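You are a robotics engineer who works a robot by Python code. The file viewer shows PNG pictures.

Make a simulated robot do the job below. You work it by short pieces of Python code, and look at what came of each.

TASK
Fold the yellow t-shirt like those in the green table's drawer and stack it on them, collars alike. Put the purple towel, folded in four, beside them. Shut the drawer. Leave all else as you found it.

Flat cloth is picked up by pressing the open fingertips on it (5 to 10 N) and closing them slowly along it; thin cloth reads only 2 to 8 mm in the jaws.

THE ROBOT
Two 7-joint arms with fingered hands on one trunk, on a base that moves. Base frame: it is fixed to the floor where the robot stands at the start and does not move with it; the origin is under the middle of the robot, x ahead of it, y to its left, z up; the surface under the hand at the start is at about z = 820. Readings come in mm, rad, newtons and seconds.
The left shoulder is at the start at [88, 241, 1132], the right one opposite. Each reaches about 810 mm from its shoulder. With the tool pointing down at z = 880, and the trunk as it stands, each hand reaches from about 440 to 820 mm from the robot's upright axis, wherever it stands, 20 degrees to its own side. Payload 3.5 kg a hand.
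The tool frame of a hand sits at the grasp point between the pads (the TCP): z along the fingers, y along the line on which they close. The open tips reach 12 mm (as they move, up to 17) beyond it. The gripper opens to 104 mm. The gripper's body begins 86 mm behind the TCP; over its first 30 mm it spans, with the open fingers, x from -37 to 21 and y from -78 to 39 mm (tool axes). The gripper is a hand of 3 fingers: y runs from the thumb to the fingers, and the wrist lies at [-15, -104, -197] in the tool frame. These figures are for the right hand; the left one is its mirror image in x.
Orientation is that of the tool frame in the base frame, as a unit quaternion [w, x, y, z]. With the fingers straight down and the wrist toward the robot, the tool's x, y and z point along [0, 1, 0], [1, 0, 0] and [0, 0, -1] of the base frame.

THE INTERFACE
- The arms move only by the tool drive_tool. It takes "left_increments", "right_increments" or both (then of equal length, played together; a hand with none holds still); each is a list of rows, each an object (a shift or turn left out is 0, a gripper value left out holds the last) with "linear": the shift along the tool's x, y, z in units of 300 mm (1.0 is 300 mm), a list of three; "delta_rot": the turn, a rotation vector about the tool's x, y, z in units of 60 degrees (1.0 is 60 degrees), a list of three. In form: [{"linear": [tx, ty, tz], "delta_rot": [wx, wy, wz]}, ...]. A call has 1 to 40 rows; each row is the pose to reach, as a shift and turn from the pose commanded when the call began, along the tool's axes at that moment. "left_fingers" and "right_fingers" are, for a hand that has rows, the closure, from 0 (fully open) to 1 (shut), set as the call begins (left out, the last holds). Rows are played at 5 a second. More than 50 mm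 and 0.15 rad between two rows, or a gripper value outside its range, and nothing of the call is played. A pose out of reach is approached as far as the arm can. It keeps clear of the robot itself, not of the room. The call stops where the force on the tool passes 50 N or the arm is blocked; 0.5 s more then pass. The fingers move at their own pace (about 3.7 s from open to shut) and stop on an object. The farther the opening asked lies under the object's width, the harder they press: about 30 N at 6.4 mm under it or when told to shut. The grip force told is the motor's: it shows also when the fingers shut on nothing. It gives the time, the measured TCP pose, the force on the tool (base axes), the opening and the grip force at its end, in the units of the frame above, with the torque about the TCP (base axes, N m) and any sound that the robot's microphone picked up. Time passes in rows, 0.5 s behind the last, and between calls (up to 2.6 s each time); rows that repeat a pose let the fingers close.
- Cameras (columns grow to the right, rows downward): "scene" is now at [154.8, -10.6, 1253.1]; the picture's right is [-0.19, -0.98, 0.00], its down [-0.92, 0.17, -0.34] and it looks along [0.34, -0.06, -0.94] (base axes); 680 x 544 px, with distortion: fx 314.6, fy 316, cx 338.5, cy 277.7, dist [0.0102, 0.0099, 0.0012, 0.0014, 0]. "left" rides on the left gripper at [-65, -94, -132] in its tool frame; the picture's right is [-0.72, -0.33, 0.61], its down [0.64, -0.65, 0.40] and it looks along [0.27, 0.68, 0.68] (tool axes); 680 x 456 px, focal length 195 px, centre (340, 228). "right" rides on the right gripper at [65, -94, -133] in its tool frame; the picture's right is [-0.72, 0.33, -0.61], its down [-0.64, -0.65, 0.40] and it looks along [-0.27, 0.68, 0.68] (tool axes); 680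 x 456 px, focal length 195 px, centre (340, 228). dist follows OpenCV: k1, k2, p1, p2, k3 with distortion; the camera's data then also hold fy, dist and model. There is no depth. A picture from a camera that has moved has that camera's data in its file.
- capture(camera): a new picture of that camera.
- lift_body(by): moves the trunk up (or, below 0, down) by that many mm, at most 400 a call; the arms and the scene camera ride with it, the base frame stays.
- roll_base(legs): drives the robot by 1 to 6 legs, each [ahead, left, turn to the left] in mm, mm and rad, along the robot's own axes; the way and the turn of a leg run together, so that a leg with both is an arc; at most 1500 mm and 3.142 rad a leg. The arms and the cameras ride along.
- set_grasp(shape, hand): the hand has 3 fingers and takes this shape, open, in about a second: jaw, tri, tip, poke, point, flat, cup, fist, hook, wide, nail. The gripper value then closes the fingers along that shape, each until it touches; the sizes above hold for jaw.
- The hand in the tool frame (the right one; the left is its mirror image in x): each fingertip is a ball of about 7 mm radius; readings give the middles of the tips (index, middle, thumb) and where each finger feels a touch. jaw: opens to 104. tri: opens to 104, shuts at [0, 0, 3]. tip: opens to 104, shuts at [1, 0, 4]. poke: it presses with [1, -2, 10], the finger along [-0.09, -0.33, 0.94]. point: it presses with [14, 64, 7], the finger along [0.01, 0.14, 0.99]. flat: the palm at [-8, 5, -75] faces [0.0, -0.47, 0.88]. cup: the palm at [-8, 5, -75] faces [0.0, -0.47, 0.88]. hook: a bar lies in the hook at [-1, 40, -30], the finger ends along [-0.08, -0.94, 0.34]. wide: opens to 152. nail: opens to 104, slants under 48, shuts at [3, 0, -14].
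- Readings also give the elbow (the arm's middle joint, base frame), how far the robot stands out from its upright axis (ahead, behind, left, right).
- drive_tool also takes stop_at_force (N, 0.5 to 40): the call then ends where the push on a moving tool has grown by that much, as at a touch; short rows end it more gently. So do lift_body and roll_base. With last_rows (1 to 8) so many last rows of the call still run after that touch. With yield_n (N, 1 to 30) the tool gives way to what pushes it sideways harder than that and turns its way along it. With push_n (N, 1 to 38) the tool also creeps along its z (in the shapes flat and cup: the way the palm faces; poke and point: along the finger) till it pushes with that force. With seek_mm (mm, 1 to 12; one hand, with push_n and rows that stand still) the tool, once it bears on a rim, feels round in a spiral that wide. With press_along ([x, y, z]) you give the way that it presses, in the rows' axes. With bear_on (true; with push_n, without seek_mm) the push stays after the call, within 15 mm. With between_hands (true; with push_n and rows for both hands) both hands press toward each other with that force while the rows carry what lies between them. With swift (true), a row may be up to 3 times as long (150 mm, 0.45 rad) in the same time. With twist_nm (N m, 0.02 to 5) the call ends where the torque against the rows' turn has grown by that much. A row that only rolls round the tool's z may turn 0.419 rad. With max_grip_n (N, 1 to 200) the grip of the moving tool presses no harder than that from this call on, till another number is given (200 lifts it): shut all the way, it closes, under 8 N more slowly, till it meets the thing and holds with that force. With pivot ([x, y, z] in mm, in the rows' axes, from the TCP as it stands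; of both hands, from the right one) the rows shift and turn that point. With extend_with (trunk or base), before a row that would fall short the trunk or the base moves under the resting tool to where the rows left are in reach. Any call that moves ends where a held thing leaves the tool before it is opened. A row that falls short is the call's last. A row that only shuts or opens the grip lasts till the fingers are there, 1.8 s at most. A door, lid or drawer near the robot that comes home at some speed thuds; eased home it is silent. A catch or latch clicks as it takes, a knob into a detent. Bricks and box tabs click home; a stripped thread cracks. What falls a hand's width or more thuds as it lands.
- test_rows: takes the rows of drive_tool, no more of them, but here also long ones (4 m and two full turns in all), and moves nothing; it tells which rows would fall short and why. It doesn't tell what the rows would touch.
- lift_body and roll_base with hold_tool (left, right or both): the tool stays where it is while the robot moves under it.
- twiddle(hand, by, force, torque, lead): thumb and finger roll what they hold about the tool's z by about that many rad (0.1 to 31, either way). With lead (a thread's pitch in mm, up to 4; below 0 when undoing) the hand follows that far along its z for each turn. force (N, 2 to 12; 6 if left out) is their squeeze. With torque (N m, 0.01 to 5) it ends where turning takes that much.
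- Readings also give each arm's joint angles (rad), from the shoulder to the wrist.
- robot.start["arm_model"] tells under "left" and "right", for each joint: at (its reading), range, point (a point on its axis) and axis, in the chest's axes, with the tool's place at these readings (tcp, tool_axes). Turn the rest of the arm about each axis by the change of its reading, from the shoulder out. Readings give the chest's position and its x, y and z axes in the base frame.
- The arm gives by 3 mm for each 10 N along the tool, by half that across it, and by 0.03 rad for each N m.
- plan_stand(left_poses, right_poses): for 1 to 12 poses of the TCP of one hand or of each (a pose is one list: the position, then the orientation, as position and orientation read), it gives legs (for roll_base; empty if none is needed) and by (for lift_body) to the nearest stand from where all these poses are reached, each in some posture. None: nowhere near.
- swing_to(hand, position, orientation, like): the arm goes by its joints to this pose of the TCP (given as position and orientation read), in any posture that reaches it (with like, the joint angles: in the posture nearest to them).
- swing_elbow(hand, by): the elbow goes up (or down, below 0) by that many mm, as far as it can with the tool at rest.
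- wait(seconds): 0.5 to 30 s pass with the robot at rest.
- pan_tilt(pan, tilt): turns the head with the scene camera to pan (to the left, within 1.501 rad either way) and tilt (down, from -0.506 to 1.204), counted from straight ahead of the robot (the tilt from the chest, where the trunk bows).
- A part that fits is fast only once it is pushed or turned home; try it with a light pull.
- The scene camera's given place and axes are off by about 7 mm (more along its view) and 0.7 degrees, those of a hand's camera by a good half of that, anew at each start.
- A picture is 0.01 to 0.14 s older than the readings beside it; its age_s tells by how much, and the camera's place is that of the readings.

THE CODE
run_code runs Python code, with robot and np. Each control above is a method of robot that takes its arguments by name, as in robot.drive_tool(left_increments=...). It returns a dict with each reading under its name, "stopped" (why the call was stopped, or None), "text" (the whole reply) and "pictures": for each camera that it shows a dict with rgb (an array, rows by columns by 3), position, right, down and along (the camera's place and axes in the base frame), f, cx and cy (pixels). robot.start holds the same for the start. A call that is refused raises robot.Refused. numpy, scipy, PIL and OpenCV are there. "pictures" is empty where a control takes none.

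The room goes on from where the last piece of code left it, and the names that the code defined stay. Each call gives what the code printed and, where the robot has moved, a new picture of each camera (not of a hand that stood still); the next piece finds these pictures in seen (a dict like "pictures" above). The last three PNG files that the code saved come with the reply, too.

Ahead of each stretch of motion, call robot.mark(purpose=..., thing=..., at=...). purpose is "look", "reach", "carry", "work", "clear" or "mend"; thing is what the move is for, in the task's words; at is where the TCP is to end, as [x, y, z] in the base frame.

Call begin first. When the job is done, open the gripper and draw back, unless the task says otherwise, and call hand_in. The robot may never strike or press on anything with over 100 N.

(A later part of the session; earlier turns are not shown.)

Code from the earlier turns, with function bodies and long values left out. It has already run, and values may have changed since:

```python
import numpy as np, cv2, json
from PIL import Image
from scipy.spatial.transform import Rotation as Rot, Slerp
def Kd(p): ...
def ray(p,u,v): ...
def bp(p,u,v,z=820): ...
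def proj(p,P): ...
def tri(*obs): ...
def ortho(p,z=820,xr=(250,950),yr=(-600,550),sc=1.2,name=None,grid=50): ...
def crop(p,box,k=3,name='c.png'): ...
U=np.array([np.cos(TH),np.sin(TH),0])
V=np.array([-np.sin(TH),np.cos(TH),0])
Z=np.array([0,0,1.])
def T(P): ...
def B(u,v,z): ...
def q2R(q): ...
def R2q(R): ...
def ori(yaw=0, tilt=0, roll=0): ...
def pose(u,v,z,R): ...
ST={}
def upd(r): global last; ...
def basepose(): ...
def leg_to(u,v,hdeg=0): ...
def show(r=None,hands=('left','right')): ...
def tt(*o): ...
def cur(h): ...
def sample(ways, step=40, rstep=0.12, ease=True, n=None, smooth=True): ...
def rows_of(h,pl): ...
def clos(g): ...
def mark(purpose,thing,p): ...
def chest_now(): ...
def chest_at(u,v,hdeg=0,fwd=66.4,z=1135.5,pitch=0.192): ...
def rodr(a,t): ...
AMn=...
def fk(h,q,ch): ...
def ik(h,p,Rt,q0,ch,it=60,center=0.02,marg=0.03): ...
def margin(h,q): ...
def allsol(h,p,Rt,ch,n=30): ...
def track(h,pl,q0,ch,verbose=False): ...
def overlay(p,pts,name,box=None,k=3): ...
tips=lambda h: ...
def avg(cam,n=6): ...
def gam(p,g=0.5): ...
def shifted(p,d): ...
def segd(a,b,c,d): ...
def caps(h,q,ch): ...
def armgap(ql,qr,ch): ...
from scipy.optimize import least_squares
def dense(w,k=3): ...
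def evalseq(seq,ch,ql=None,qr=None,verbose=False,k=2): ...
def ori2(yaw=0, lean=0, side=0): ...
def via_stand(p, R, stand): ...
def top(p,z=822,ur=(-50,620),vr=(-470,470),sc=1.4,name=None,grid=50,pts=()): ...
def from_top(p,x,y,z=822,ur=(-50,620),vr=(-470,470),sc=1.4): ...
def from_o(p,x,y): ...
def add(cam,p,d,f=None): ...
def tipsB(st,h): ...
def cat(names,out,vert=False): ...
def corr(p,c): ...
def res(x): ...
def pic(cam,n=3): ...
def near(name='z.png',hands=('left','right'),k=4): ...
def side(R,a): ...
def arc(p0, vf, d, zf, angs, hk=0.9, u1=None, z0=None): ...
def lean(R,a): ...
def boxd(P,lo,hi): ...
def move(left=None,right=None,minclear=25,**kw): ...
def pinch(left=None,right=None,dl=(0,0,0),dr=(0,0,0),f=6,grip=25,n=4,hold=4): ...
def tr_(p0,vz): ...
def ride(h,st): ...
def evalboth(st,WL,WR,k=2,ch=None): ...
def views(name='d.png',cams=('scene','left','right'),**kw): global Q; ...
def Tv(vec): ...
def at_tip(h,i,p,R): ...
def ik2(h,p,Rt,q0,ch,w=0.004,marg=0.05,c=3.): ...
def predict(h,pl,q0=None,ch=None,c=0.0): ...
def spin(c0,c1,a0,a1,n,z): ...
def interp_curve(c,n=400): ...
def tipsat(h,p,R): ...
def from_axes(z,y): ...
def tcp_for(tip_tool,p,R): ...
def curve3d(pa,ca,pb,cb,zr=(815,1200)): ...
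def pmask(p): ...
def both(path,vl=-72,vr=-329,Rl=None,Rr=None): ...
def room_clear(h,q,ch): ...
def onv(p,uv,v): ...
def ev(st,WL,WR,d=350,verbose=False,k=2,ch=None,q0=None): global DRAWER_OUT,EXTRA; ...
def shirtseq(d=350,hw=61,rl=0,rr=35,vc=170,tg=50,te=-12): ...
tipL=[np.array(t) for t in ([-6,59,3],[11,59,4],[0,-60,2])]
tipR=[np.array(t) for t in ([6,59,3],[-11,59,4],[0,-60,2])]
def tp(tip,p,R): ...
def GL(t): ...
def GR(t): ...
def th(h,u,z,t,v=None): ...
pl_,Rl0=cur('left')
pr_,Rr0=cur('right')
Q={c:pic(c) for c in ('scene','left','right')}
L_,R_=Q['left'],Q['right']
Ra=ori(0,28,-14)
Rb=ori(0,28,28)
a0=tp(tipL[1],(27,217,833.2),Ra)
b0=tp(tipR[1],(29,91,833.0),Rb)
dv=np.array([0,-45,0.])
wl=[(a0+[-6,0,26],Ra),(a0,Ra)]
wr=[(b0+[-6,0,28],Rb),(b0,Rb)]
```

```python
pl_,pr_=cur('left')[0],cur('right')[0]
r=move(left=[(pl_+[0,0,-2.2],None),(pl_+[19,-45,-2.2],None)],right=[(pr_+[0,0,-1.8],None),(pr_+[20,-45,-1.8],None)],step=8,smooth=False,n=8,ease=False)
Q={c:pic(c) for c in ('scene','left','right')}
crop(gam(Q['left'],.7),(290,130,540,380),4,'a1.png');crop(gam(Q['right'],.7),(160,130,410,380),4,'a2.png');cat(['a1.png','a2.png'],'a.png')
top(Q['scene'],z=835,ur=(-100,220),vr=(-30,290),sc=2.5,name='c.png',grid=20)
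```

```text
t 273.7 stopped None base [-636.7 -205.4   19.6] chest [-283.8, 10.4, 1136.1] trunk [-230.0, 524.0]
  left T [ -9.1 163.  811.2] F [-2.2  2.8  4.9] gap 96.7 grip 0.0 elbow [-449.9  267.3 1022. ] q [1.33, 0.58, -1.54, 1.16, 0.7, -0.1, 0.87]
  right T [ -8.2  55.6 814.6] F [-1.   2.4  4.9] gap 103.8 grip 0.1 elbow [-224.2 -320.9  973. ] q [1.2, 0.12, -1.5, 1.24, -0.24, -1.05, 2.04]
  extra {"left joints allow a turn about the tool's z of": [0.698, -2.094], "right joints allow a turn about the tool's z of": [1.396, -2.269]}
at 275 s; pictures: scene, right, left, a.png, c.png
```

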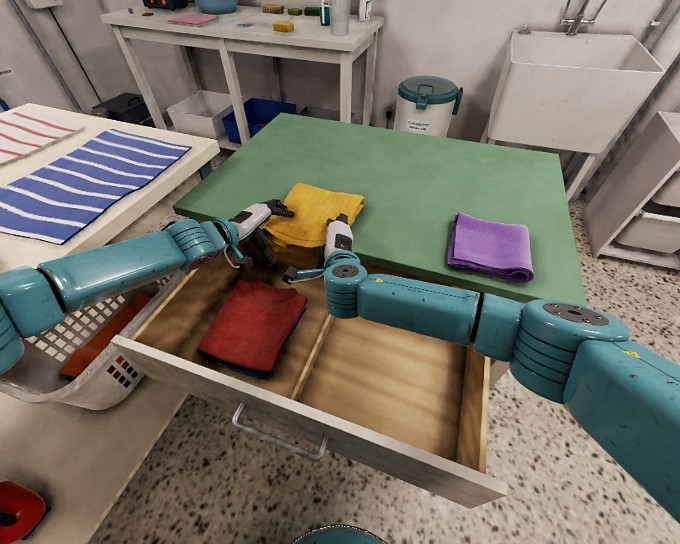

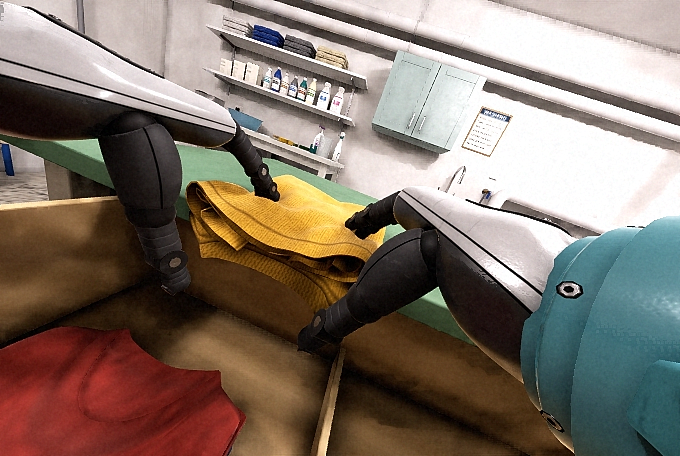

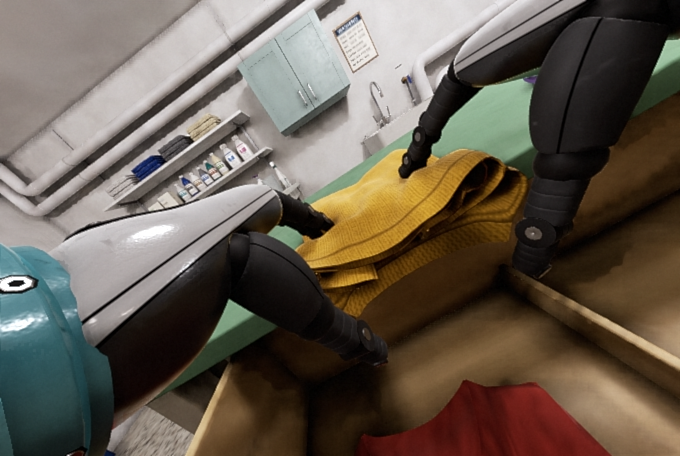

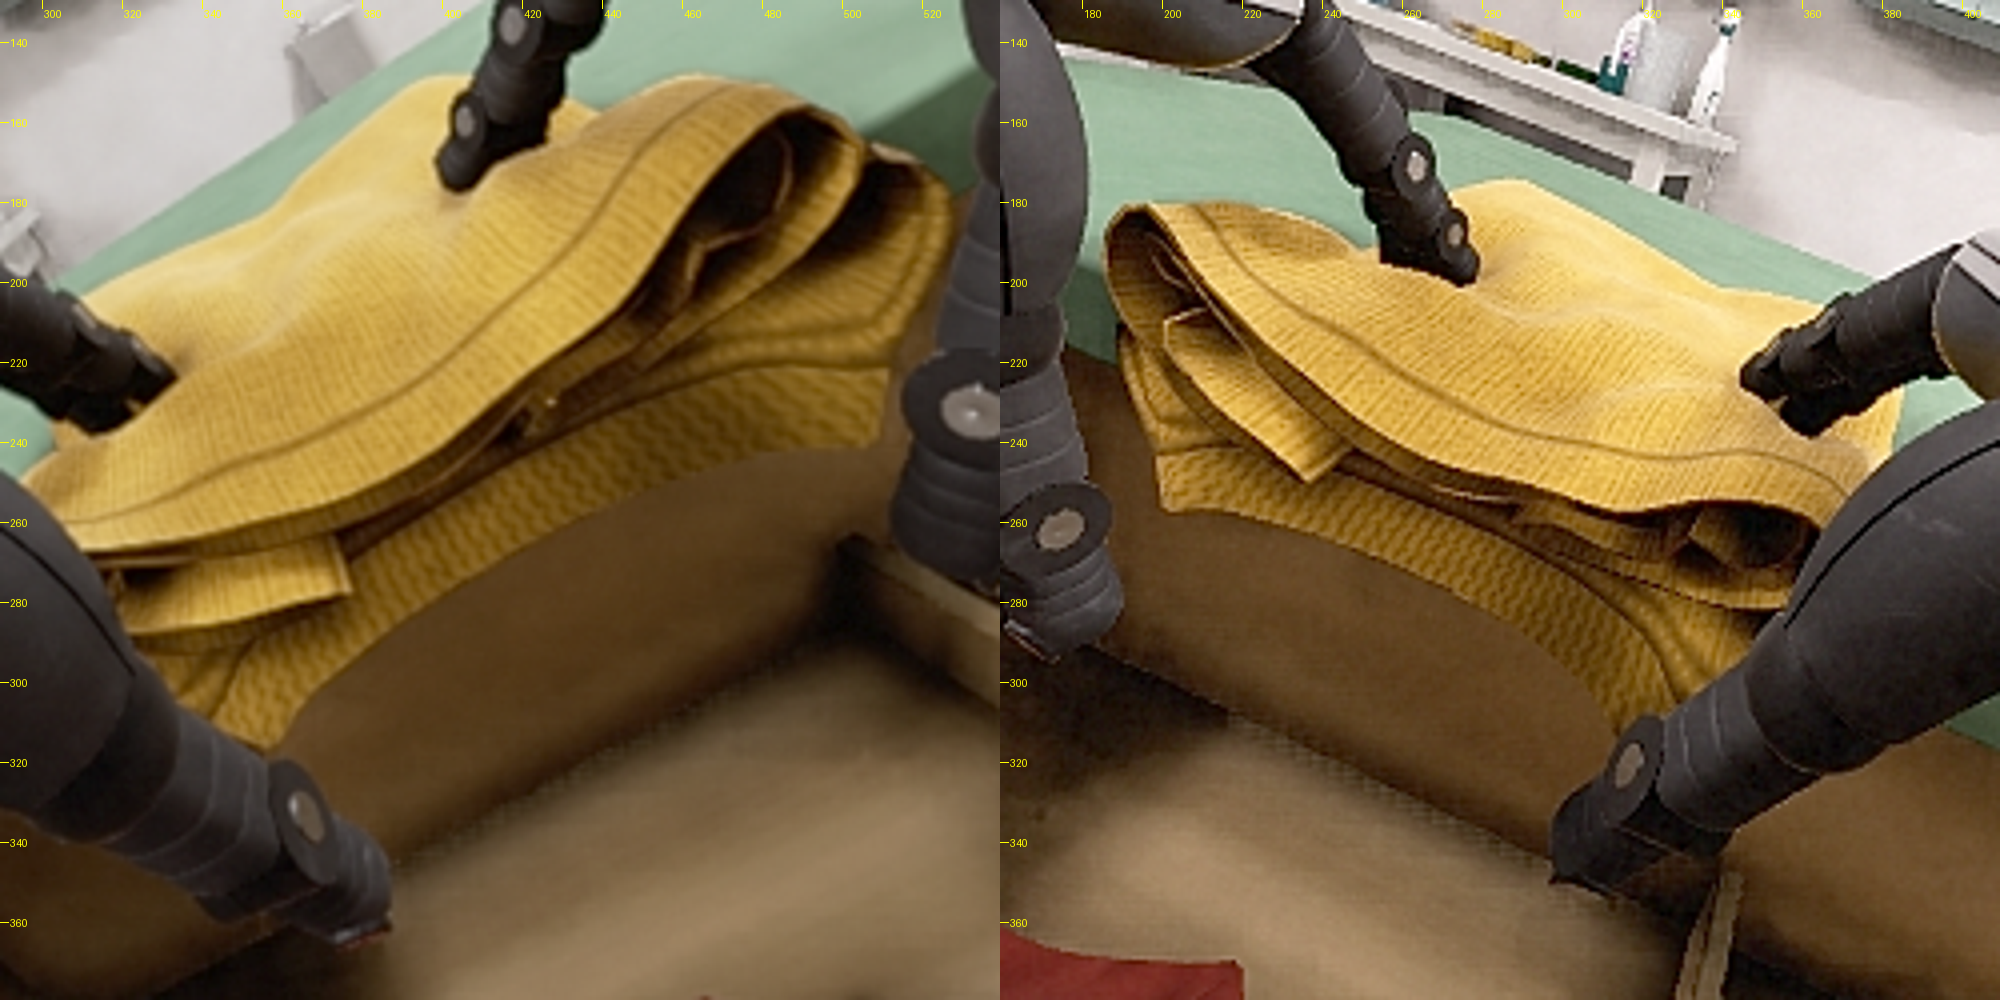

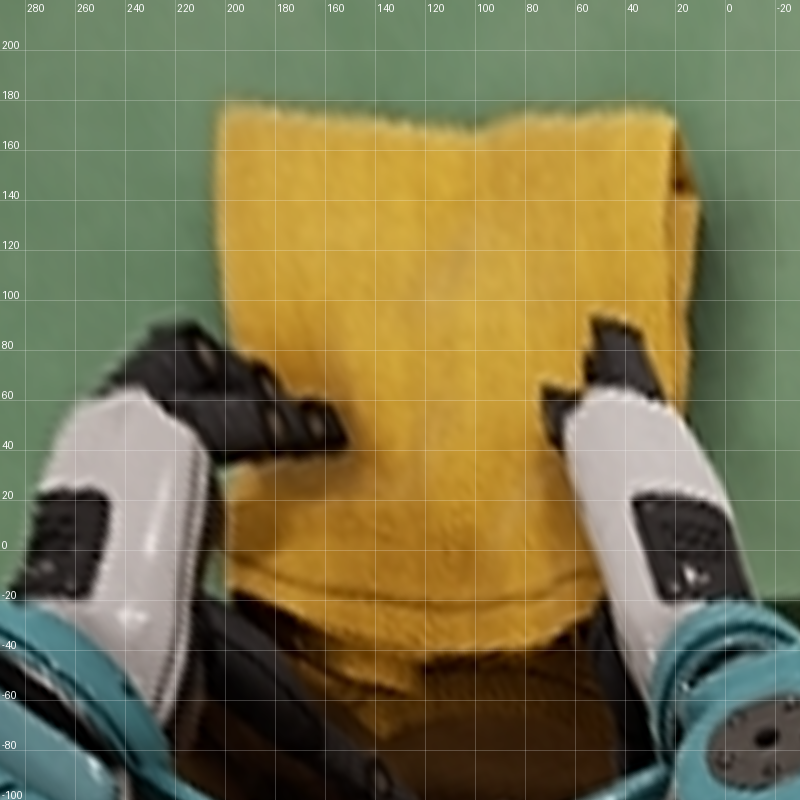

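```python
L_,R_=Q['left'],Q['right']
for n,a,b in (('collar tip L',(356,317),(201,257)),('collar tip R',(507,241),(315,317)),('collar seam L',(342,310),(198,243)),('inner end',(377,278),(236,250)),('collar seam R',(511,221),(333,311))):
    print(n,end=' ');tt((L_,*a),(R_,*b))
VL,VR=165,50
def GL(t): return ori(0,t,-20)
def GR(t): return ori(0,t,32)
pl_,Rl0=cur('left');pr_,Rr0=cur('right')
for tg in (58,64):
    WL=[(pl_+[-3,0,22],Rl0),th('left',-68,785,tg-10),th('left',-38,766,tg),th('left',-12,760,tg),th('left',-20,787,tg),th('left',-15,811,tg)]
    WR=[(pr_+[-3,0,22],Rr0),th('right',-70,785,tg-6),th('right',-40,766,tg+4),th('right',-12,760,tg+4),th('right',-20,787,tg+4),th('right',-15,811,tg)]
    _=ev(tuple(basepose()),[cur('left')]+WL,[cur('right')]+WR,d=340,ch=chest_now(),q0={h:ST[h+'_joint angles'] for h in ('left','right')},verbose=True)
move(left=WL,right=WR,test=True)
```

```text
collar tip L [-34.3 166.8 787.1] [0.1, 0.1]
collar tip R [-48.2  55.8 792.9] [0.5, 0.5]
collar seam L [-33.2 172.4 798.1] [0.0, 0.0]
inner end [-32.3 137.7 806.3] [0.0, 0.0]
collar seam R [-41.9  45.1 799.2] [0.6, 0.6]
(np.float64(-636.7023631654184), np.float64(-205.3589071347326), np.float64(19.559239276068283))  | l err 0 marg 0.47 clear 3 fore/sideL | r err 0 marg 0.38 clear 56 fore/front | gap 43
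    l [1.33, 0.58, -1.54, 1.16, 0.7, -0.1, 0.87] 0 [-450.4  267.4 1021.7] 99 fore/sideL
    l [1.37, 0.62, -1.53, 1.24, 0.72, -0.15, 0.88] 0 [-455.7  276.8 1032.3] 116 wrist/green
    l [1.02, 0.63, -1.18, 1.18, 0.6, 0.26, 0.67] 0 [-496.8  265.6  965.8] 43 fore/sideL
    l [1.02, 0.45, -1.17, 0.84, 0.55, 0.58, 0.63] 0 [-466.2  226.3  948.6] 7 fore/sideL
    l [1.11, 0.29, -1.24, 0.5, 0.5, 0.72, 0.75] 0 [-425.3  189.4  959.1] 3 fore/sideL
    l [1.07, 0.43, -1.18, 0.81, 0.54, 0.55, 0.68] 0 [-452.6  224.2  959.7] 20 fore/sideL
    l [1.1, 0.47, -1.17, 0.9, 0.55, 0.48, 0.68] 0 [-454.9  234.   967.6] 40 fore/sideL
    r [1.2, 0.12, -1.5, 1.24, -0.25, -1.05, 2.03] 0 [-226.  -321.   972.5] 90 wrist/green
    r [1.22, 0.14, -1.47, 1.31, -0.21, -1.09, 1.98] 0 [-221.  -325.5  978.1] 106 wrist/green
    r [1.11, 0.13, -1.62, 1.27, -0.79, -1.19, 2.25] 0 [-241.9 -330.1  946.8] 56 fore/front
    r [1.07, 0.04, -1.67, 0.97, -1.02, -1.18, 2.44] 0 [-257.9 -306.9  938.3] 57 fore/front
    r [1.08, -0.02, -1.64, 0.79, -1.09, -1.09, 2.55] 0 [-263.4 -291.6  940.5] 68 wrist/green
    r [1.08, 0.06, -1.57, 0.99, -1.06, -1.1, 2.4] 0 [-252.3 -312.3  942. ] 75 fore/sideR
    r [1.11, 0.11, -1.49, 1.12, -0.95, -1.05, 2.28] 0 [-241.5 -324.7  949.5] 81 wrist/green
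(np.float64(-636.7023631654184), np.float64(-205.3589071347326), np.float64(19.559239276068283))  | l err 0 marg 0.25 clear -3 fore/sideL | r err 0 marg 0.33 clear 44 fore/front | gap 43
    l [1.33, 0.58, -1.54, 1.16, 0.7, -0.1, 0.87] 0 [-450.4  267.4 1021.7] 99 fore/sideL
    l [1.37, 0.62, -1.53, 1.24, 0.72, -0.15, 0.88] 0 [-455.7  276.8 1032.3] 116 wrist/green
    l [0.95, 0.61, -1.09, 1.16, 0.58, 0.37, 0.6] 0 [-504.5  258.2  951. ] 28 fore/sideL
    l [0.98, 0.41, -1.11, 0.76, 0.52, 0.72, 0.59] 0 [-465.3  214.7  939. ] -2 fore/sideL
    l [1.1, 0.19, -1.18, 0.29, 0.47, 0.92, 0.73] 0 [-412.6  163.5  956.1] -3 fore/sideL
    l [1.03, 0.39, -1.12, 0.74, 0.51, 0.69, 0.63] 0 [-452.4  213.1  949.5] 8 fore/sideL
    l [1.05, 0.43, -1.1, 0.84, 0.52, 0.61, 0.62] 0 [-456.6  224.4  955.9] 24 fore/sideL
    r [1.2, 0.12, -1.5, 1.24, -0.25, -1.05, 2.03] 0 [-226.  -321.   972.5] 90 wrist/green
    r [1.22, 0.14, -1.47, 1.31, -0.21, -1.09, 1.98] 0 [-221.  -325.5  978.1] 106 wrist/green
    r [1.1, 0.11, -1.68, 1.22, -0.89, -1.25, 2.29] 0 [-245.8 -324.7  944.2] 44 fore/front
    r [1.06, -0.0, -1.72, 0.88, -1.11, -1.24, 2.5] 0 [-265.6 -297.2  935. ] 49 fore/front
    r [1.06, -0.07, -1.68, 0.67, -1.18, -1.15, 2.63] 0 [-274.  -278.6  937.2] 59 fore/front
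    r [1.07, 0.03, -1.61, 0.91, -1.16, -1.16, 2.46] 0 [-258.7 -303.8  939. ] 69 fore/front
    r [1.1, 0.09, -1.53, 1.06, -1.07, -1.1, 2.34] 0 [-246.2 -319.3  946. ] 81 fore/sideR
  predict left clear -3 fore/sideL err 1 q [1.03, 0.42, -1.05, 0.84, 0.44, 0.6, 0.66] elbow [-457.9  221.7  952. ]
  predict right clear 42 fore/front err 0 q [1.12, 0.09, -1.58, 1.06, -1.03, -1.12, 2.35] elbow [-242.3 -318.   951.4]
TEST 10 rows: every row is in reach
left fingertips at the last pose, as now bent (base frame): [[405.0, 104.0, 916.0], [416.0, 117.0, 913.0], [359.0, 129.0, 810.0]]
right fingertips at the last pose, as now bent (base frame): [[367.0, 8.0, 915.0], [369.0, -9.0, 911.0], [318.0, 21.0, 808.0]]
at 277 s; pictures: scene
```

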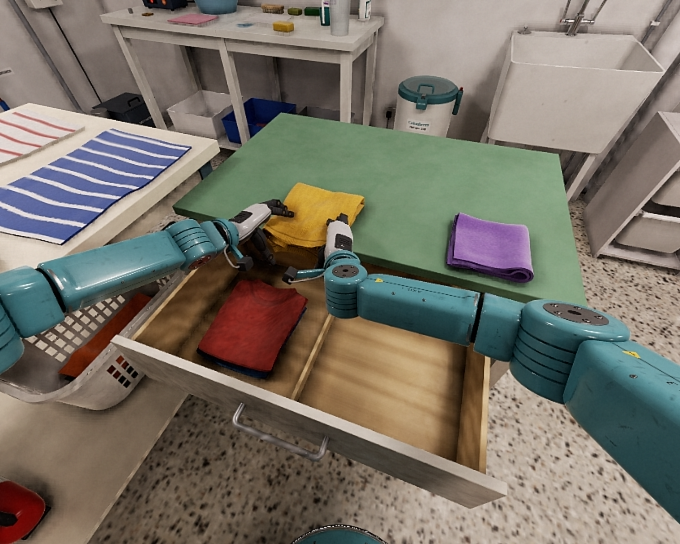

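```python
def GL(t): return ori(0,t,-10)
def GR(t): return ori(0,t,32)
VL,VR=168,52
mark('reach','yellow t-shirt',(-10,110,825))
WL=[(pl_+[-3,0,22],Rl0),th('left',-72,790,44),th('left',-58,772,55)]
WR=[(pr_+[-3,0,22],Rr0),th('right',-76,792,46),th('right',-64,772,60)]
r=move(left=WL,right=WR,step=25,minclear=20)
Q={c:pic(c) for c in ('scene','left','right')}
crop(gam(Q['left'],.65),(290,170,540,420),4,'a1.png');crop(gam(Q['right'],.65),(150,150,400,400),4,'a2.png');cat(['a1.png','a2.png'],'a.png')
print(tipsat('left',*cur('left')),tipsat('right',*cur('right')))
print([room_clear(h,ST[h+'_joint angles'],chest_now()) for h in ('left','right')])
```

```text
predict left clear 11 fore/front err 0 q [0.73, 0.44, -0.68, 1.2, 0.13, 0.19, 0.62] elbow [-516.2  212.2  903. ]
Traceback (most recent call last):
  File "code133", line 8, in <module>
    r=move(left=WL,right=WR,step=25,minclear=20)
  File "code41", line 32, in move
    if best[0]<minclear and not kw.get('test'): raise RuntimeError('arm too near the furniture: %s %.0f %s'%(h,*best))
                                                ^^^^^^^^^^^^^^^^^^^^^^^^^^^^^^^^^^^^^^^^^^^^^^^^^^^^^^^^^^^^^^^^^^^^^^
RuntimeError: arm too near the furniture: left 11 fore/front
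at 277 s; pictures: none, as the robot has not moved
```

```python
r=move(left=WL[:2],right=[WR[0],th('right',-74,786,52)],step=25,minclear=20)
Q={c:pic(c) for c in ('scene','left','right')}
crop(gam(Q['left'],.65),(290,150,540,400),4,'a1.png');crop(gam(Q['right'],.65),(150,150,400,400),4,'a2.png');cat(['a1.png','a2.png'],'a.png')
print(tipsat('left',*cur('left')),tipsat('right',*cur('right')))
print([room_clear(h,ST[h+'_joint angles'],chest_now()) for h in ('left','right')])
def swivel(h,dz,q0=None,pose=None,ch=None):
    ch=ch or chest_now();q=np.array(ST[h+'_joint angles'] if q0 is None else q0);p,Rt=pose or cur(h);P=B(*p);Rm=Rt.as_matrix();m=AMn[h]
    z0=fk(h,q,ch)[2][3][2]
    for zt_ in np.linspace(z0,z0+dz,8)[1:]:
        qq=q.copy()
        def f(q):
            x,R,pts,_=fk(h,q,ch);return np.r_[(x-P)/300,Rot.from_matrix(R@Rm.T).as_rotvec(),(pts[3][2]-zt_)/1500,0.003*(q-qq)]
        q=least_squares(f,q,bounds=(m['rng'][:,0],m['rng'][:,1])).x
    return q
W2=[th('left',-55,772,55),th('left',-36,765,58),th('left',-12,760,58),th('left',-20,787,58),th('left',-15,811,56)]
for dz in (0,40,80,120):
    q=swivel('left',dz) if dz else np.array(ST['left_joint angles'])
    best,err,q2,els=predict('left',dense([cur('left')]+W2,3),q0=q)
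    print(dz,np.round(q,2).tolist(),T(fk('left',q,chest_now())[2][3]),best,round(err),np.round(q2,2).tolist(),els[6],els[-1])
```

```text
t 281.1 stopped None base [-636.7 -205.4   19.6] chest [-283.0, 10.1, 1136.0] trunk [-230.0, 524.0]
  left T [-30.2 167.6 830.8] F [-2.2  1.7  1.4] gap 96.7 grip 0.1 elbow [-511.8  252.6  939. ] q [0.87, 0.59, -0.9, 1.36, 0.22, -0.09, 0.78]
  right T [-37.7  50.2 831.2] F [-0.3  1.2  1.3] gap 103.8 grip 0.0 elbow [-238.1 -326.4  952. ] q [1.14, 0.12, -1.67, 1.28, -0.73, -1.23, 2.26]
  extra {"left joints allow a turn about the tool's z of": [1.745, -3.665], "right joints allow a turn about the tool's z of": [2.094, -2.443]}
[array([ 13.9, 160.8, 869.9]), array([ 16.5, 177.3, 867.8]), array([-71. , 167.8, 788.9])] [array([ -1. ,  57.3, 878. ]), array([  6.8,  42.5, 870.7]), array([-73.8,  51.8, 783.4])]
[(np.float64(57.0924871332554), 'fore/front'), (np.float64(53.28421596414181), 'fore/front')]
0 [0.87, 0.59, -0.9, 1.36, 0.22, -0.09, 0.78] [-512.1  252.2  938.9] (np.float64(3.3672618761379454), 'fore/front') 0 [0.89, 0.4, -0.74, 1.1, 0.13, 0.17, 0.68] [-492.6  195.9  904.8] [-476.7  211.6  926.5]
40 [1.08, 0.68, -1.26, 1.36, -1.0, -0.19, 2.24] [-498.9  276.9  978.8] (np.float64(27.12817534456657), 'fore/front') 11 [1.27, 0.55, -1.59, 1.1, -1.56, -0.5, 2.99] [-458.2  252.2  985.2] [-449.3  257.2 1004. ]
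80 [1.3, 0.7, -1.64, 1.36, -1.11, -0.35, 2.59] [-479.9  288.3 1018.8] (np.float64(29.129279257338922), 'fore/front') 11 [1.27, 0.55, -1.59, 1.1, -1.56, -0.5, 2.99] [-458.2  252.2  985.3] [-449.3  257.2 1004. ]
120 [1.52, 0.65, -2.01, 1.36, -1.08, -0.52, 2.8] [-455.6  287.3 1058.8] (np.float64(29.92897354285705), 'fore/front') 11 [1.27, 0.55, -1.59, 1.1, -1.56, -0.5, 2.99] [-458.2  252.2  985.3] [-449.3  257.2 1004. ]
at 283 s; pictures: scene, right, left, a.png
```

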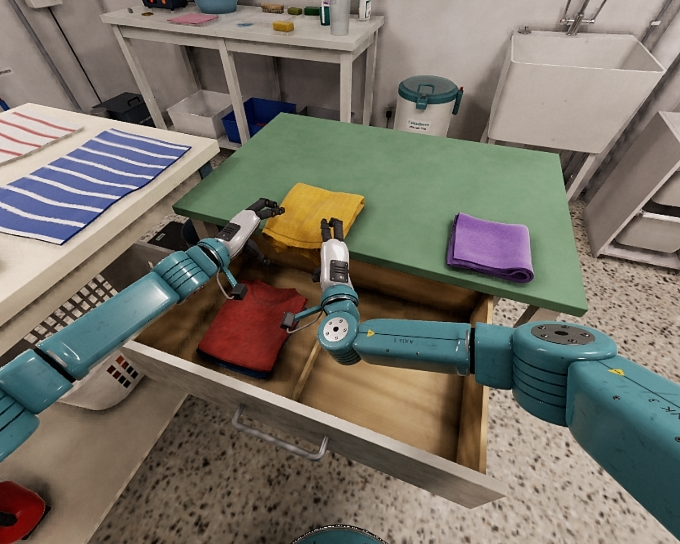

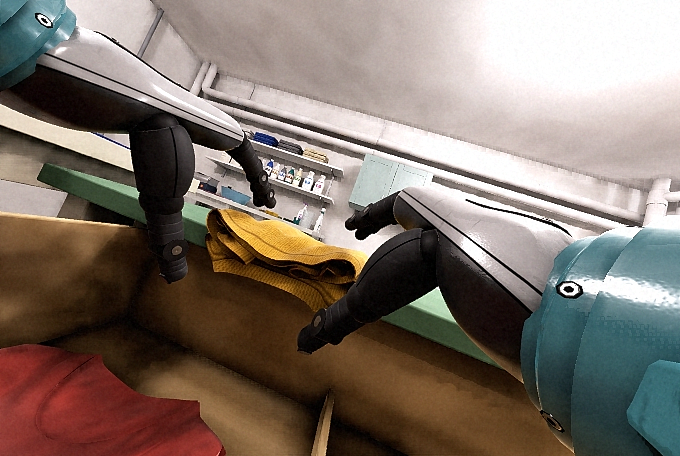

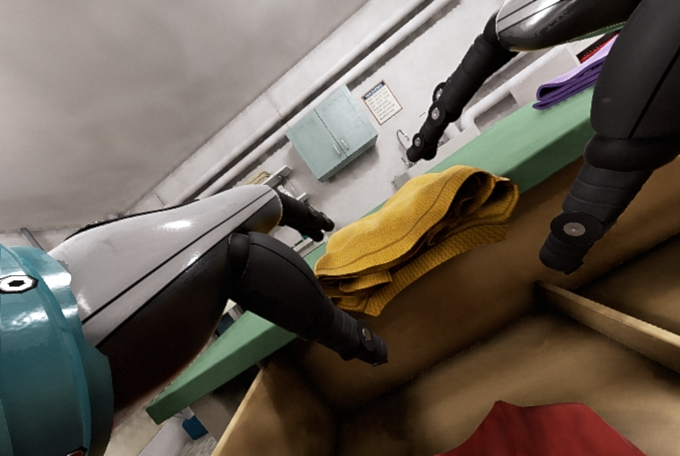

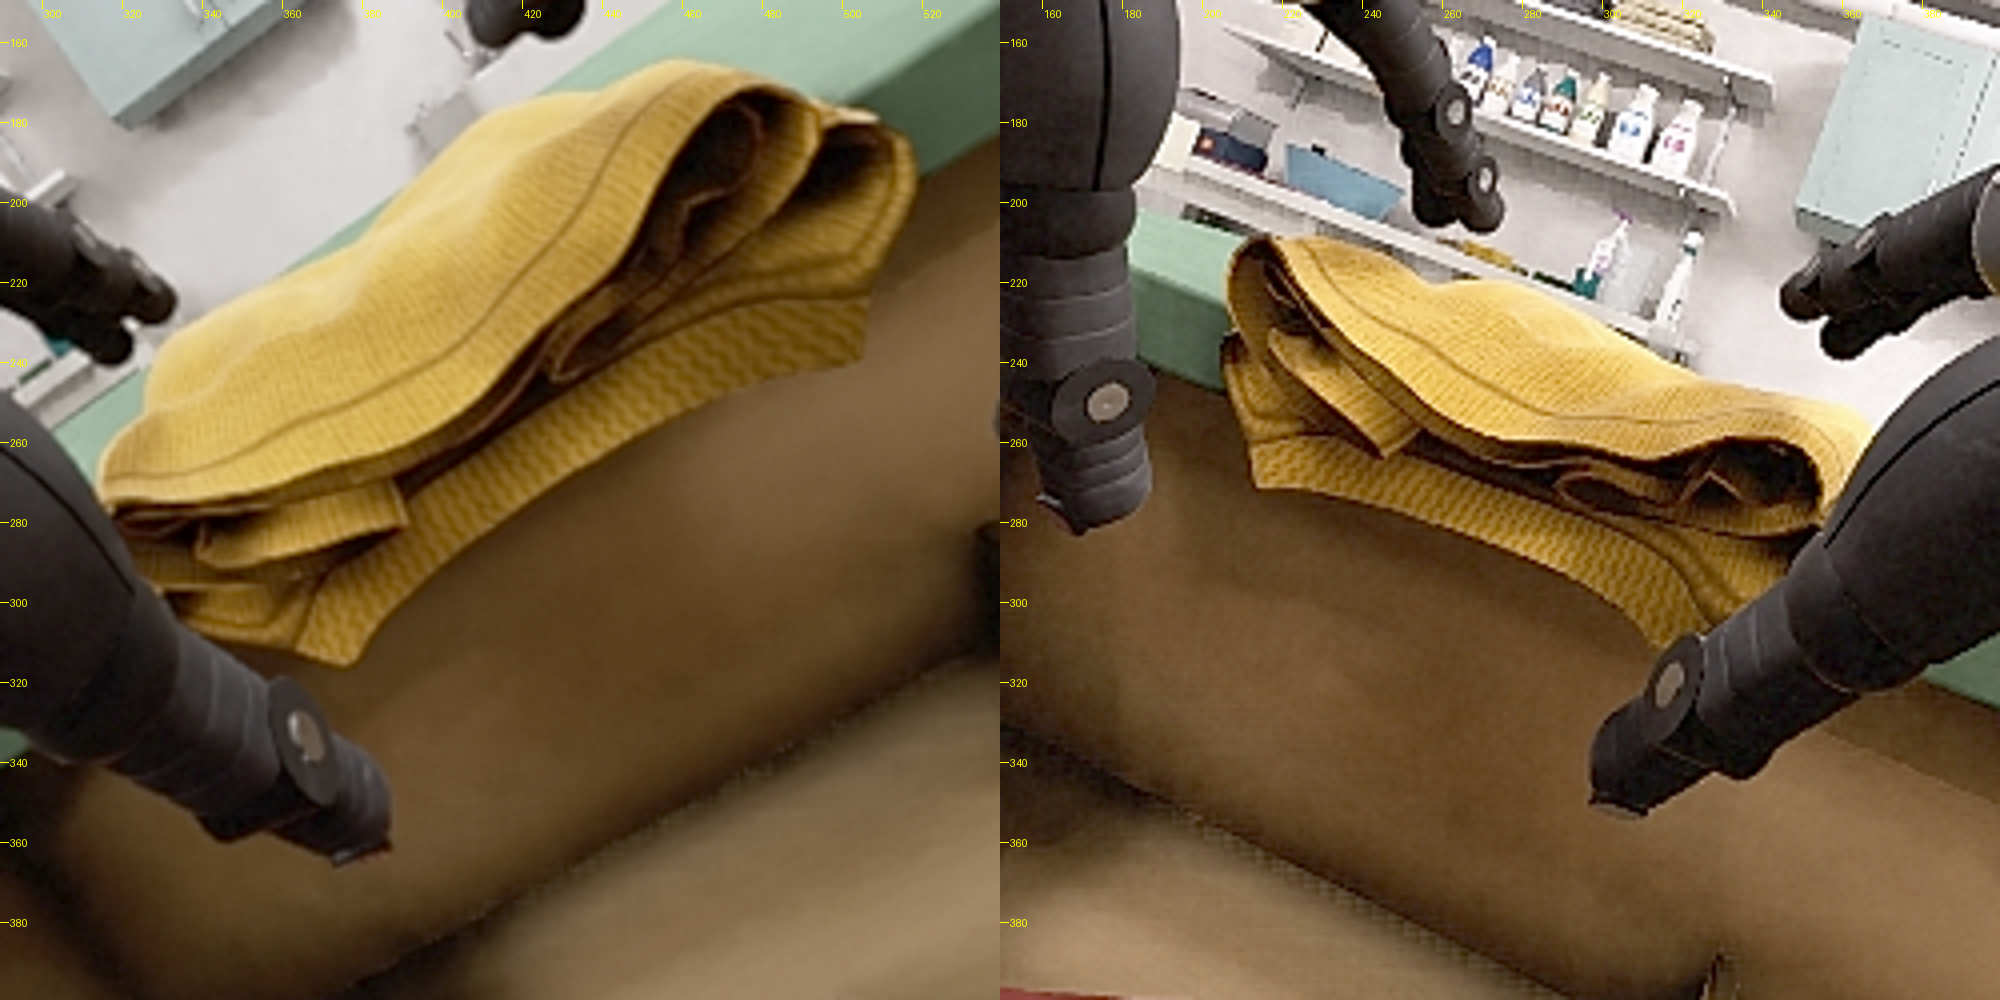

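```python
L_,R_=Q['left'],Q['right']
for n,a,b in (('collar tip L',(377,316),(212,272)),('collar tip R',(505,240),(313,313)),('collar seam L',(362,312),(211,260)),('inner end',(391,281),(245,264)),('hem top L',(316,274),(214,209)),('hem fold R',(494,178),(355,272)),('shoulder L',(331,298),(205,235))):
    print(n,end=' ');tt((L_,*a),(R_,*b))
def swivel(h,dz,q0=None,pose=None,ch=None,N=30):
    ch=ch or chest_now();q=np.array(ST[h+'_joint angles'] if q0 is None else q0);p,Rt=pose or cur(h);P=B(*p);Rm=Rt.as_matrix();m=AMn[h]
    z0=fk(h,q,ch)[2][3][2]
    for zt_ in np.linspace(z0,z0+dz,N)[1:]:
        qq=q.copy()
        def f(q):
            x,R,pts,_=fk(h,q,ch);return np.r_[(x-P)/300,Rot.from_matrix(R@Rm.T).as_rotvec(),(pts[3][2]-zt_)/1500,0.003*(q-qq)]
        q=least_squares(f,q,bounds=(m['rng'][:,0],m['rng'][:,1])).x
    return q
for A in (th('left',-66,792,58),th('left',-62,785,58),th('left',-66,795,62)):
    best,err,qA,els=predict('left',dense([cur('left'),A],4));print('A',best,np.round(qA,2).tolist(),els[-1])
    W2=[th('left',-50,773,59),th('left',-34,767,60),th('left',-12,764,60),th('left',-19,788,60),th('left',-15,811,57)]
    for dz in (50,80,110):
        q=swivel('left',dz,q0=qA,pose=A)
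        best,err,q2,els=predict('left',dense([A]+W2,3),q0=q)
        print('   ',dz,np.round(q,2).tolist(),T(fk('left',q,chest_now())[2][3]),'%.0f %s'%best,round(err),np.round(q2,2).tolist(),els[6],els[-1])
```

```text
collar tip L [-33.7 162.8 784.8] [0.4, 0.4]
collar tip R [-45.9  55.6 790.5] [0.4, 0.4]
collar seam L [-29.5 172.2 792.9] [0.2, 0.2]
inner end [-29.4 137.  801.9] [0.0, 0.0]
hem top L [-40.1 181.6 842.7] [0.6, 0.6]
hem fold R [-37.6  34.6 831.2] [2.4, 2.4]
shoulder L [-29.  188.1 815.3] [1.8, 1.8]
A (np.float64(16.385873473725155), 'fore/front') [0.67, 0.46, -0.61, 1.31, 0.11, 0.18, 0.62] [-530.7  214.2  897.1]
    50 [0.92, 0.64, -1.12, 1.31, 1.28, 0.38, -0.21] [-515.   261.5  947.1] 14 fore/front 0 [1.07, 0.51, -1.19, 1.09, 1.19, 0.34, -0.05] [-473.9  235.5  949.9] [-466.8  243.3  965. ]
    80 [1.08, 0.68, -1.42, 1.31, 1.52, 0.53, -0.27] [-499.6  276.2  977.1] 20 fore/front 0 [1.18, 0.54, -1.41, 1.09, 1.42, 0.44, -0.13] [-463.3  243.   968. ] [-458.1  252.4  985.7]
    110 [1.26, 0.68, -1.72, 1.31, 1.69, 0.68, -0.26] [-480.7  282.9 1007.1] 24 fore/front 0 [1.27, 0.54, -1.58, 1.09, 1.56, 0.52, -0.14] [-452.4  246.4  984.4] [-450.1  256.5 1001.9]
A (np.float64(11.380168961792947), 'fore/front') [0.69, 0.44, -0.62, 1.26, 0.11, 0.21, 0.61] [-525.6  210.8  897.1]
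    50 [0.93, 0.62, -1.15, 1.26, 1.24, 0.41, -0.17] [-509.1  258.   947.1] 14 fore/front 0 [1.07, 0.51, -1.19, 1.09, 1.19, 0.34, -0.05] [-474.   235.4  949.7] [-466.8  243.2  964.7]
    80 [1.1, 0.65, -1.46, 1.26, 1.5, 0.56, -0.23] [-493.   272.2  977.1] 20 fore/front 0 [1.19, 0.54, -1.42, 1.09, 1.43, 0.45, -0.13] [-462.6  243.4  969.2] [-457.5  252.8  986.9]
    110 [1.28, 0.65, -1.77, 1.26, 1.69, 0.71, -0.23] [-473.3  277.9 1007.1] 24 fore/front 0 [1.27, 0.54, -1.6, 1.09, 1.57, 0.53, -0.14] [-451.2  246.6  986.1] [-449.3  256.8 1003.3]
A (np.float64(6.108430296825915), 'fore/front') [0.64, 0.43, -0.57, 1.29, 0.1, 0.26, 0.57] [-534.1  206.   890.3]
    50 [0.88, 0.62, -1.09, 1.29, 1.16, 0.45, -0.13] [-518.6  257.3  940.3] 13 fore/front 0 [1.05, 0.5, -1.14, 1.09, 1.13, 0.32, -0.02] [-476.1  233.1  945.8] [-468.5  240.6  960.3]
    80 [1.05, 0.67, -1.4, 1.29, 1.43, 0.6, -0.22] [-502.7  273.1  970.3] 18 fore/front 0 [1.17, 0.54, -1.38, 1.09, 1.4, 0.43, -0.12] [-464.8  242.3  965.6] [-459.3  251.5  983. ]
    110 [1.23, 0.67, -1.71, 1.29, 1.62, 0.75, -0.23] [-483.1  280.6 1000.3] 23 fore/front 0 [1.26, 0.54, -1.57, 1.09, 1.55, 0.52, -0.14] [-453.   246.3  983.5] [-450.5  256.4 1001.1]
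at 283 s; pictures: none, as the robot has not moved
```

```python
r=move(left=[th('left',-64,794,56)],right=[th('right',-64,778,62)],step=20,minclear=18)
r=upd(robot.swing_elbow(hand='left',by=110));show(r,('left',))
print([room_clear(h,ST[h+'_joint angles'],chest_now()) for h in ('left','right')])
WL=[th('left',-50,773,59),th('left',-33,766,60),th('left',-12,764,60)]
WR=[th('right',-50,773,64),th('right',-33,768,65),th('right',-13,768,65)]
move(left=WL,right=WR,test=True)
```

```text
predict left clear 24 fore/front err 0 q [0.7, 0.48, -0.65, 1.31, 0.12, 0.13, 0.64] elbow [-526.8  219.6  902.7]
t 285.7 stopped None base [-636.7 -205.4   19.6] chest [-283.0, 10.2, 1136.0] trunk [-230.0, 524.0]
  left T [-31.9 168.6 844.5] F [-3.1  2.9  2.5] gap 96.7 grip 0.1 elbow [-526.5  218.9  902. ] q [0.7, 0.47, -0.64, 1.32, 0.1, 0.12, 0.66]
  right T [-37.   51.2 832.3] F [-0.4  2.   0.8] gap 103.8 grip 0.1 elbow [-249.9 -312.8  944. ] q [1.11, 0.06, -1.74, 1.12, -0.95, -1.28, 2.37]
  extra {"left joints allow a turn about the tool's z of": [4.887, -0.873], "right joints allow a turn about the tool's z of": [1.745, -2.618]}
t 288.3 stopped None base [-636.7 -205.4   19.6] chest [-283.1, 10.2, 1136.2] trunk [-230.0, 524.0]
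  left T [-32.  168.6 844.6] F [-2.6  2.8  1.8] gap 96.7 grip 0.0 elbow [-479.9  283.4 1009. ] q [1.26, 0.68, -1.7, 1.32, 1.74, 0.62, -0.3]
[(np.float64(42.611446939628436), 'fore/front'), (np.float64(42.304811537965264), 'fore/front')]
  predict left clear 26 fore/front err 0 q [1.24, 0.41, -1.76, 0.82, 1.48, 0.74, 0.08] elbow [-430.   223.   984.4]
  predict right clear 48 fore/front err 0 q [1.1, -0.02, -1.69, 0.79, -1.08, -1.14, 2.56] elbow [-261.1 -289.   943.7]
TEST 3 rows: every row is in reach
left fingertips at the last pose, as now bent (base frame): [[416.0, 104.0, 868.0], [426.0, 118.0, 866.0], [364.0, 131.0, 765.0]]
right fingertips at the last pose, as now bent (base frame): [[366.0, 11.0, 876.0], [370.0, -5.0, 872.0], [320.0, 23.0, 769.0]]
at 289 s; pictures: scene, right, left
```

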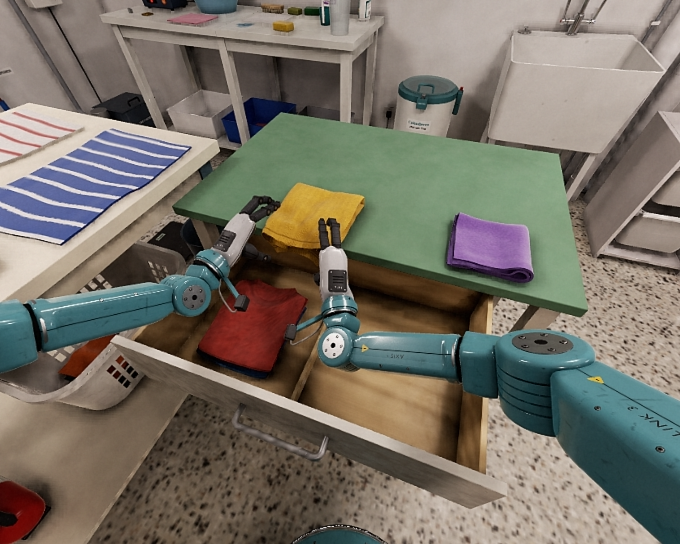

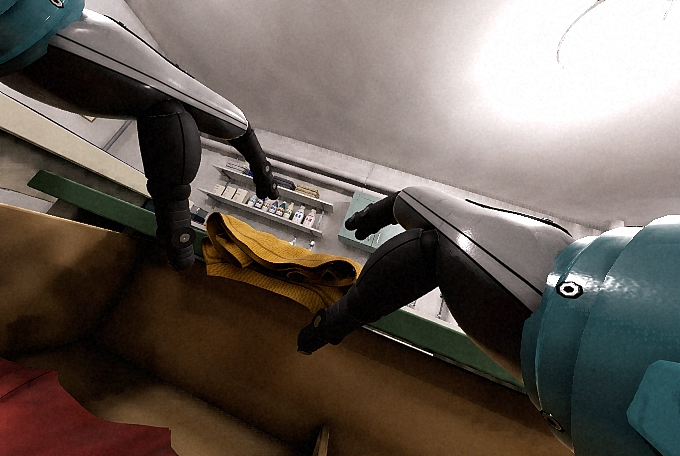

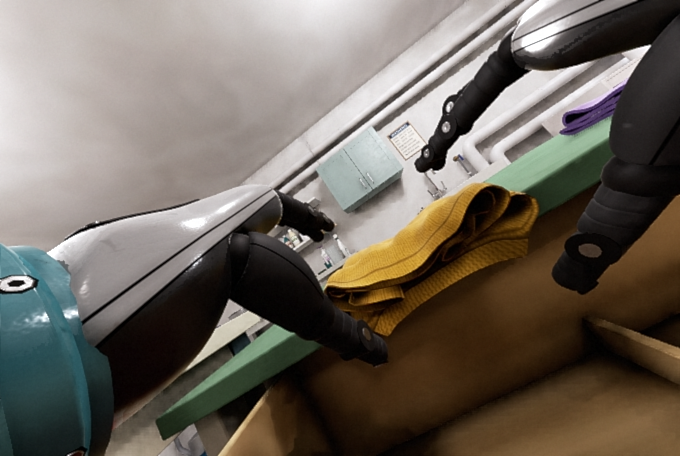

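```python
VL,VR=170,52
WL=[th('left',-52,772,59),th('left',-34,763,60),th('left',-17,761,60),th('left',-23,774,60),th('left',-25,788,60)]
WR=[th('right',-50,772,64),th('right',-33,768,65),th('right',-17,767,65),th('right',-23,779,65),th('right',-24,792,65)]
r=move(left=WL,right=WR,step=11,minclear=18)
Q={c:pic(c) for c in ('scene','left','right')}
crop(gam(Q['left'],.6),(290,170,560,420),4,'a1.png');crop(gam(Q['right'],.6),(130,170,400,420),4,'a2.png');cat(['a1.png','a2.png'],'a.png')
print(tipsat('left',*cur('left')),tipsat('right',*cur('right')))
```

```text
predict left clear 21 fore/front err 0 q [1.23, 0.53, -1.65, 1.04, 1.51, 0.66, -0.07] elbow [-451.8  251.2  991.9]
t 292.8 stopped None base [-636.7 -205.4   19.6] chest [-283.1, 10.1, 1136.3] trunk [-230.0, 524.0]
  left T [  3.5 170.2 840.8] F [-3.3  2.9  2. ] gap 96.7 grip 0.0 elbow [-449.1  251.5  995. ] q [1.25, 0.52, -1.7, 1.03, 1.54, 0.68, -0.08]
  right T [ -0.   50.6 846.5] F [-1.2  1.6  1.1] gap 103.8 grip 0.0 elbow [-242.5 -304.5  958. ] q [1.16, 0.04, -1.76, 1.0, -0.95, -1.22, 2.44]
  extra {"left joints allow a turn about the tool's z of": [1.571, -5.061], "right joints allow a turn about the tool's z of": [1.92, -2.443]}
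[array([ 34.8, 163.6, 890.7]), array([ 37.7, 180.1, 889.5]), array([-23.8, 170.2, 789. ])] [array([ 24.5,  58.1, 900.6]), array([ 33.9,  43.3, 895.4]), array([-23.8,  51.9, 791.5])]
at 294 s; pictures: scene, right, left
```

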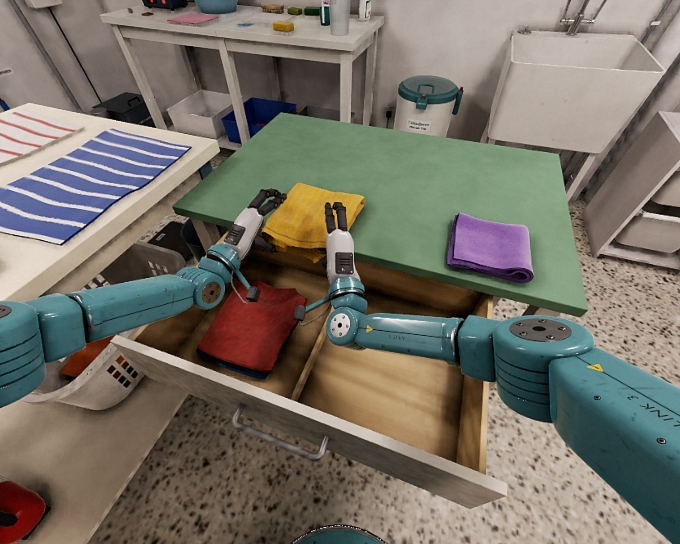

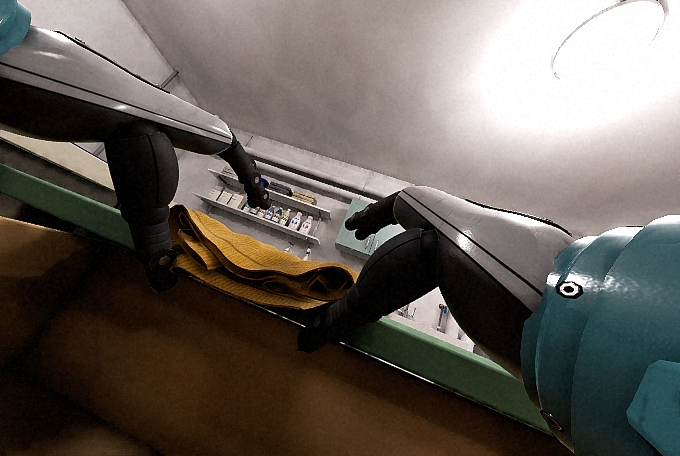

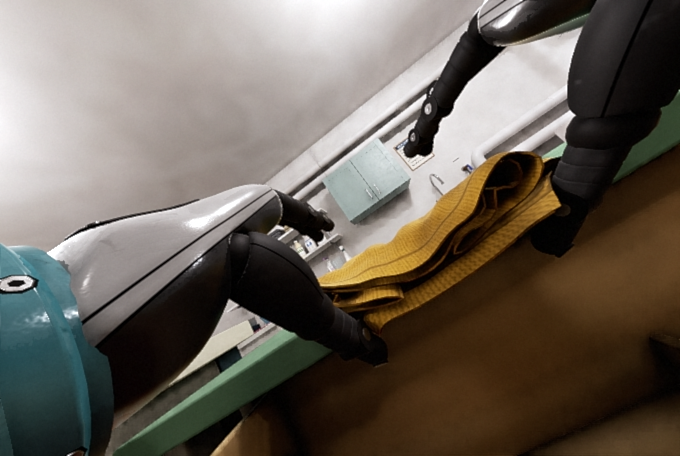

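```python
crop(gam(Q['left'],.55),(300,130,610,370),3,'a1.png');crop(gam(Q['right'],.55),(120,150,430,390),3,'a2.png');cat(['a1.png','a2.png'],'a.png')
crop(gam(Q['right'],.5),(125,180,245,310),8,'a1.png');crop(gam(Q['left'],.5),(470,130,600,270),7,'a2.png');cat(['a1.png','a2.png'],'c.png')
Image.open('a.png').save('a.png')
```

```text
at 294 s; pictures: c.png, a.png
```

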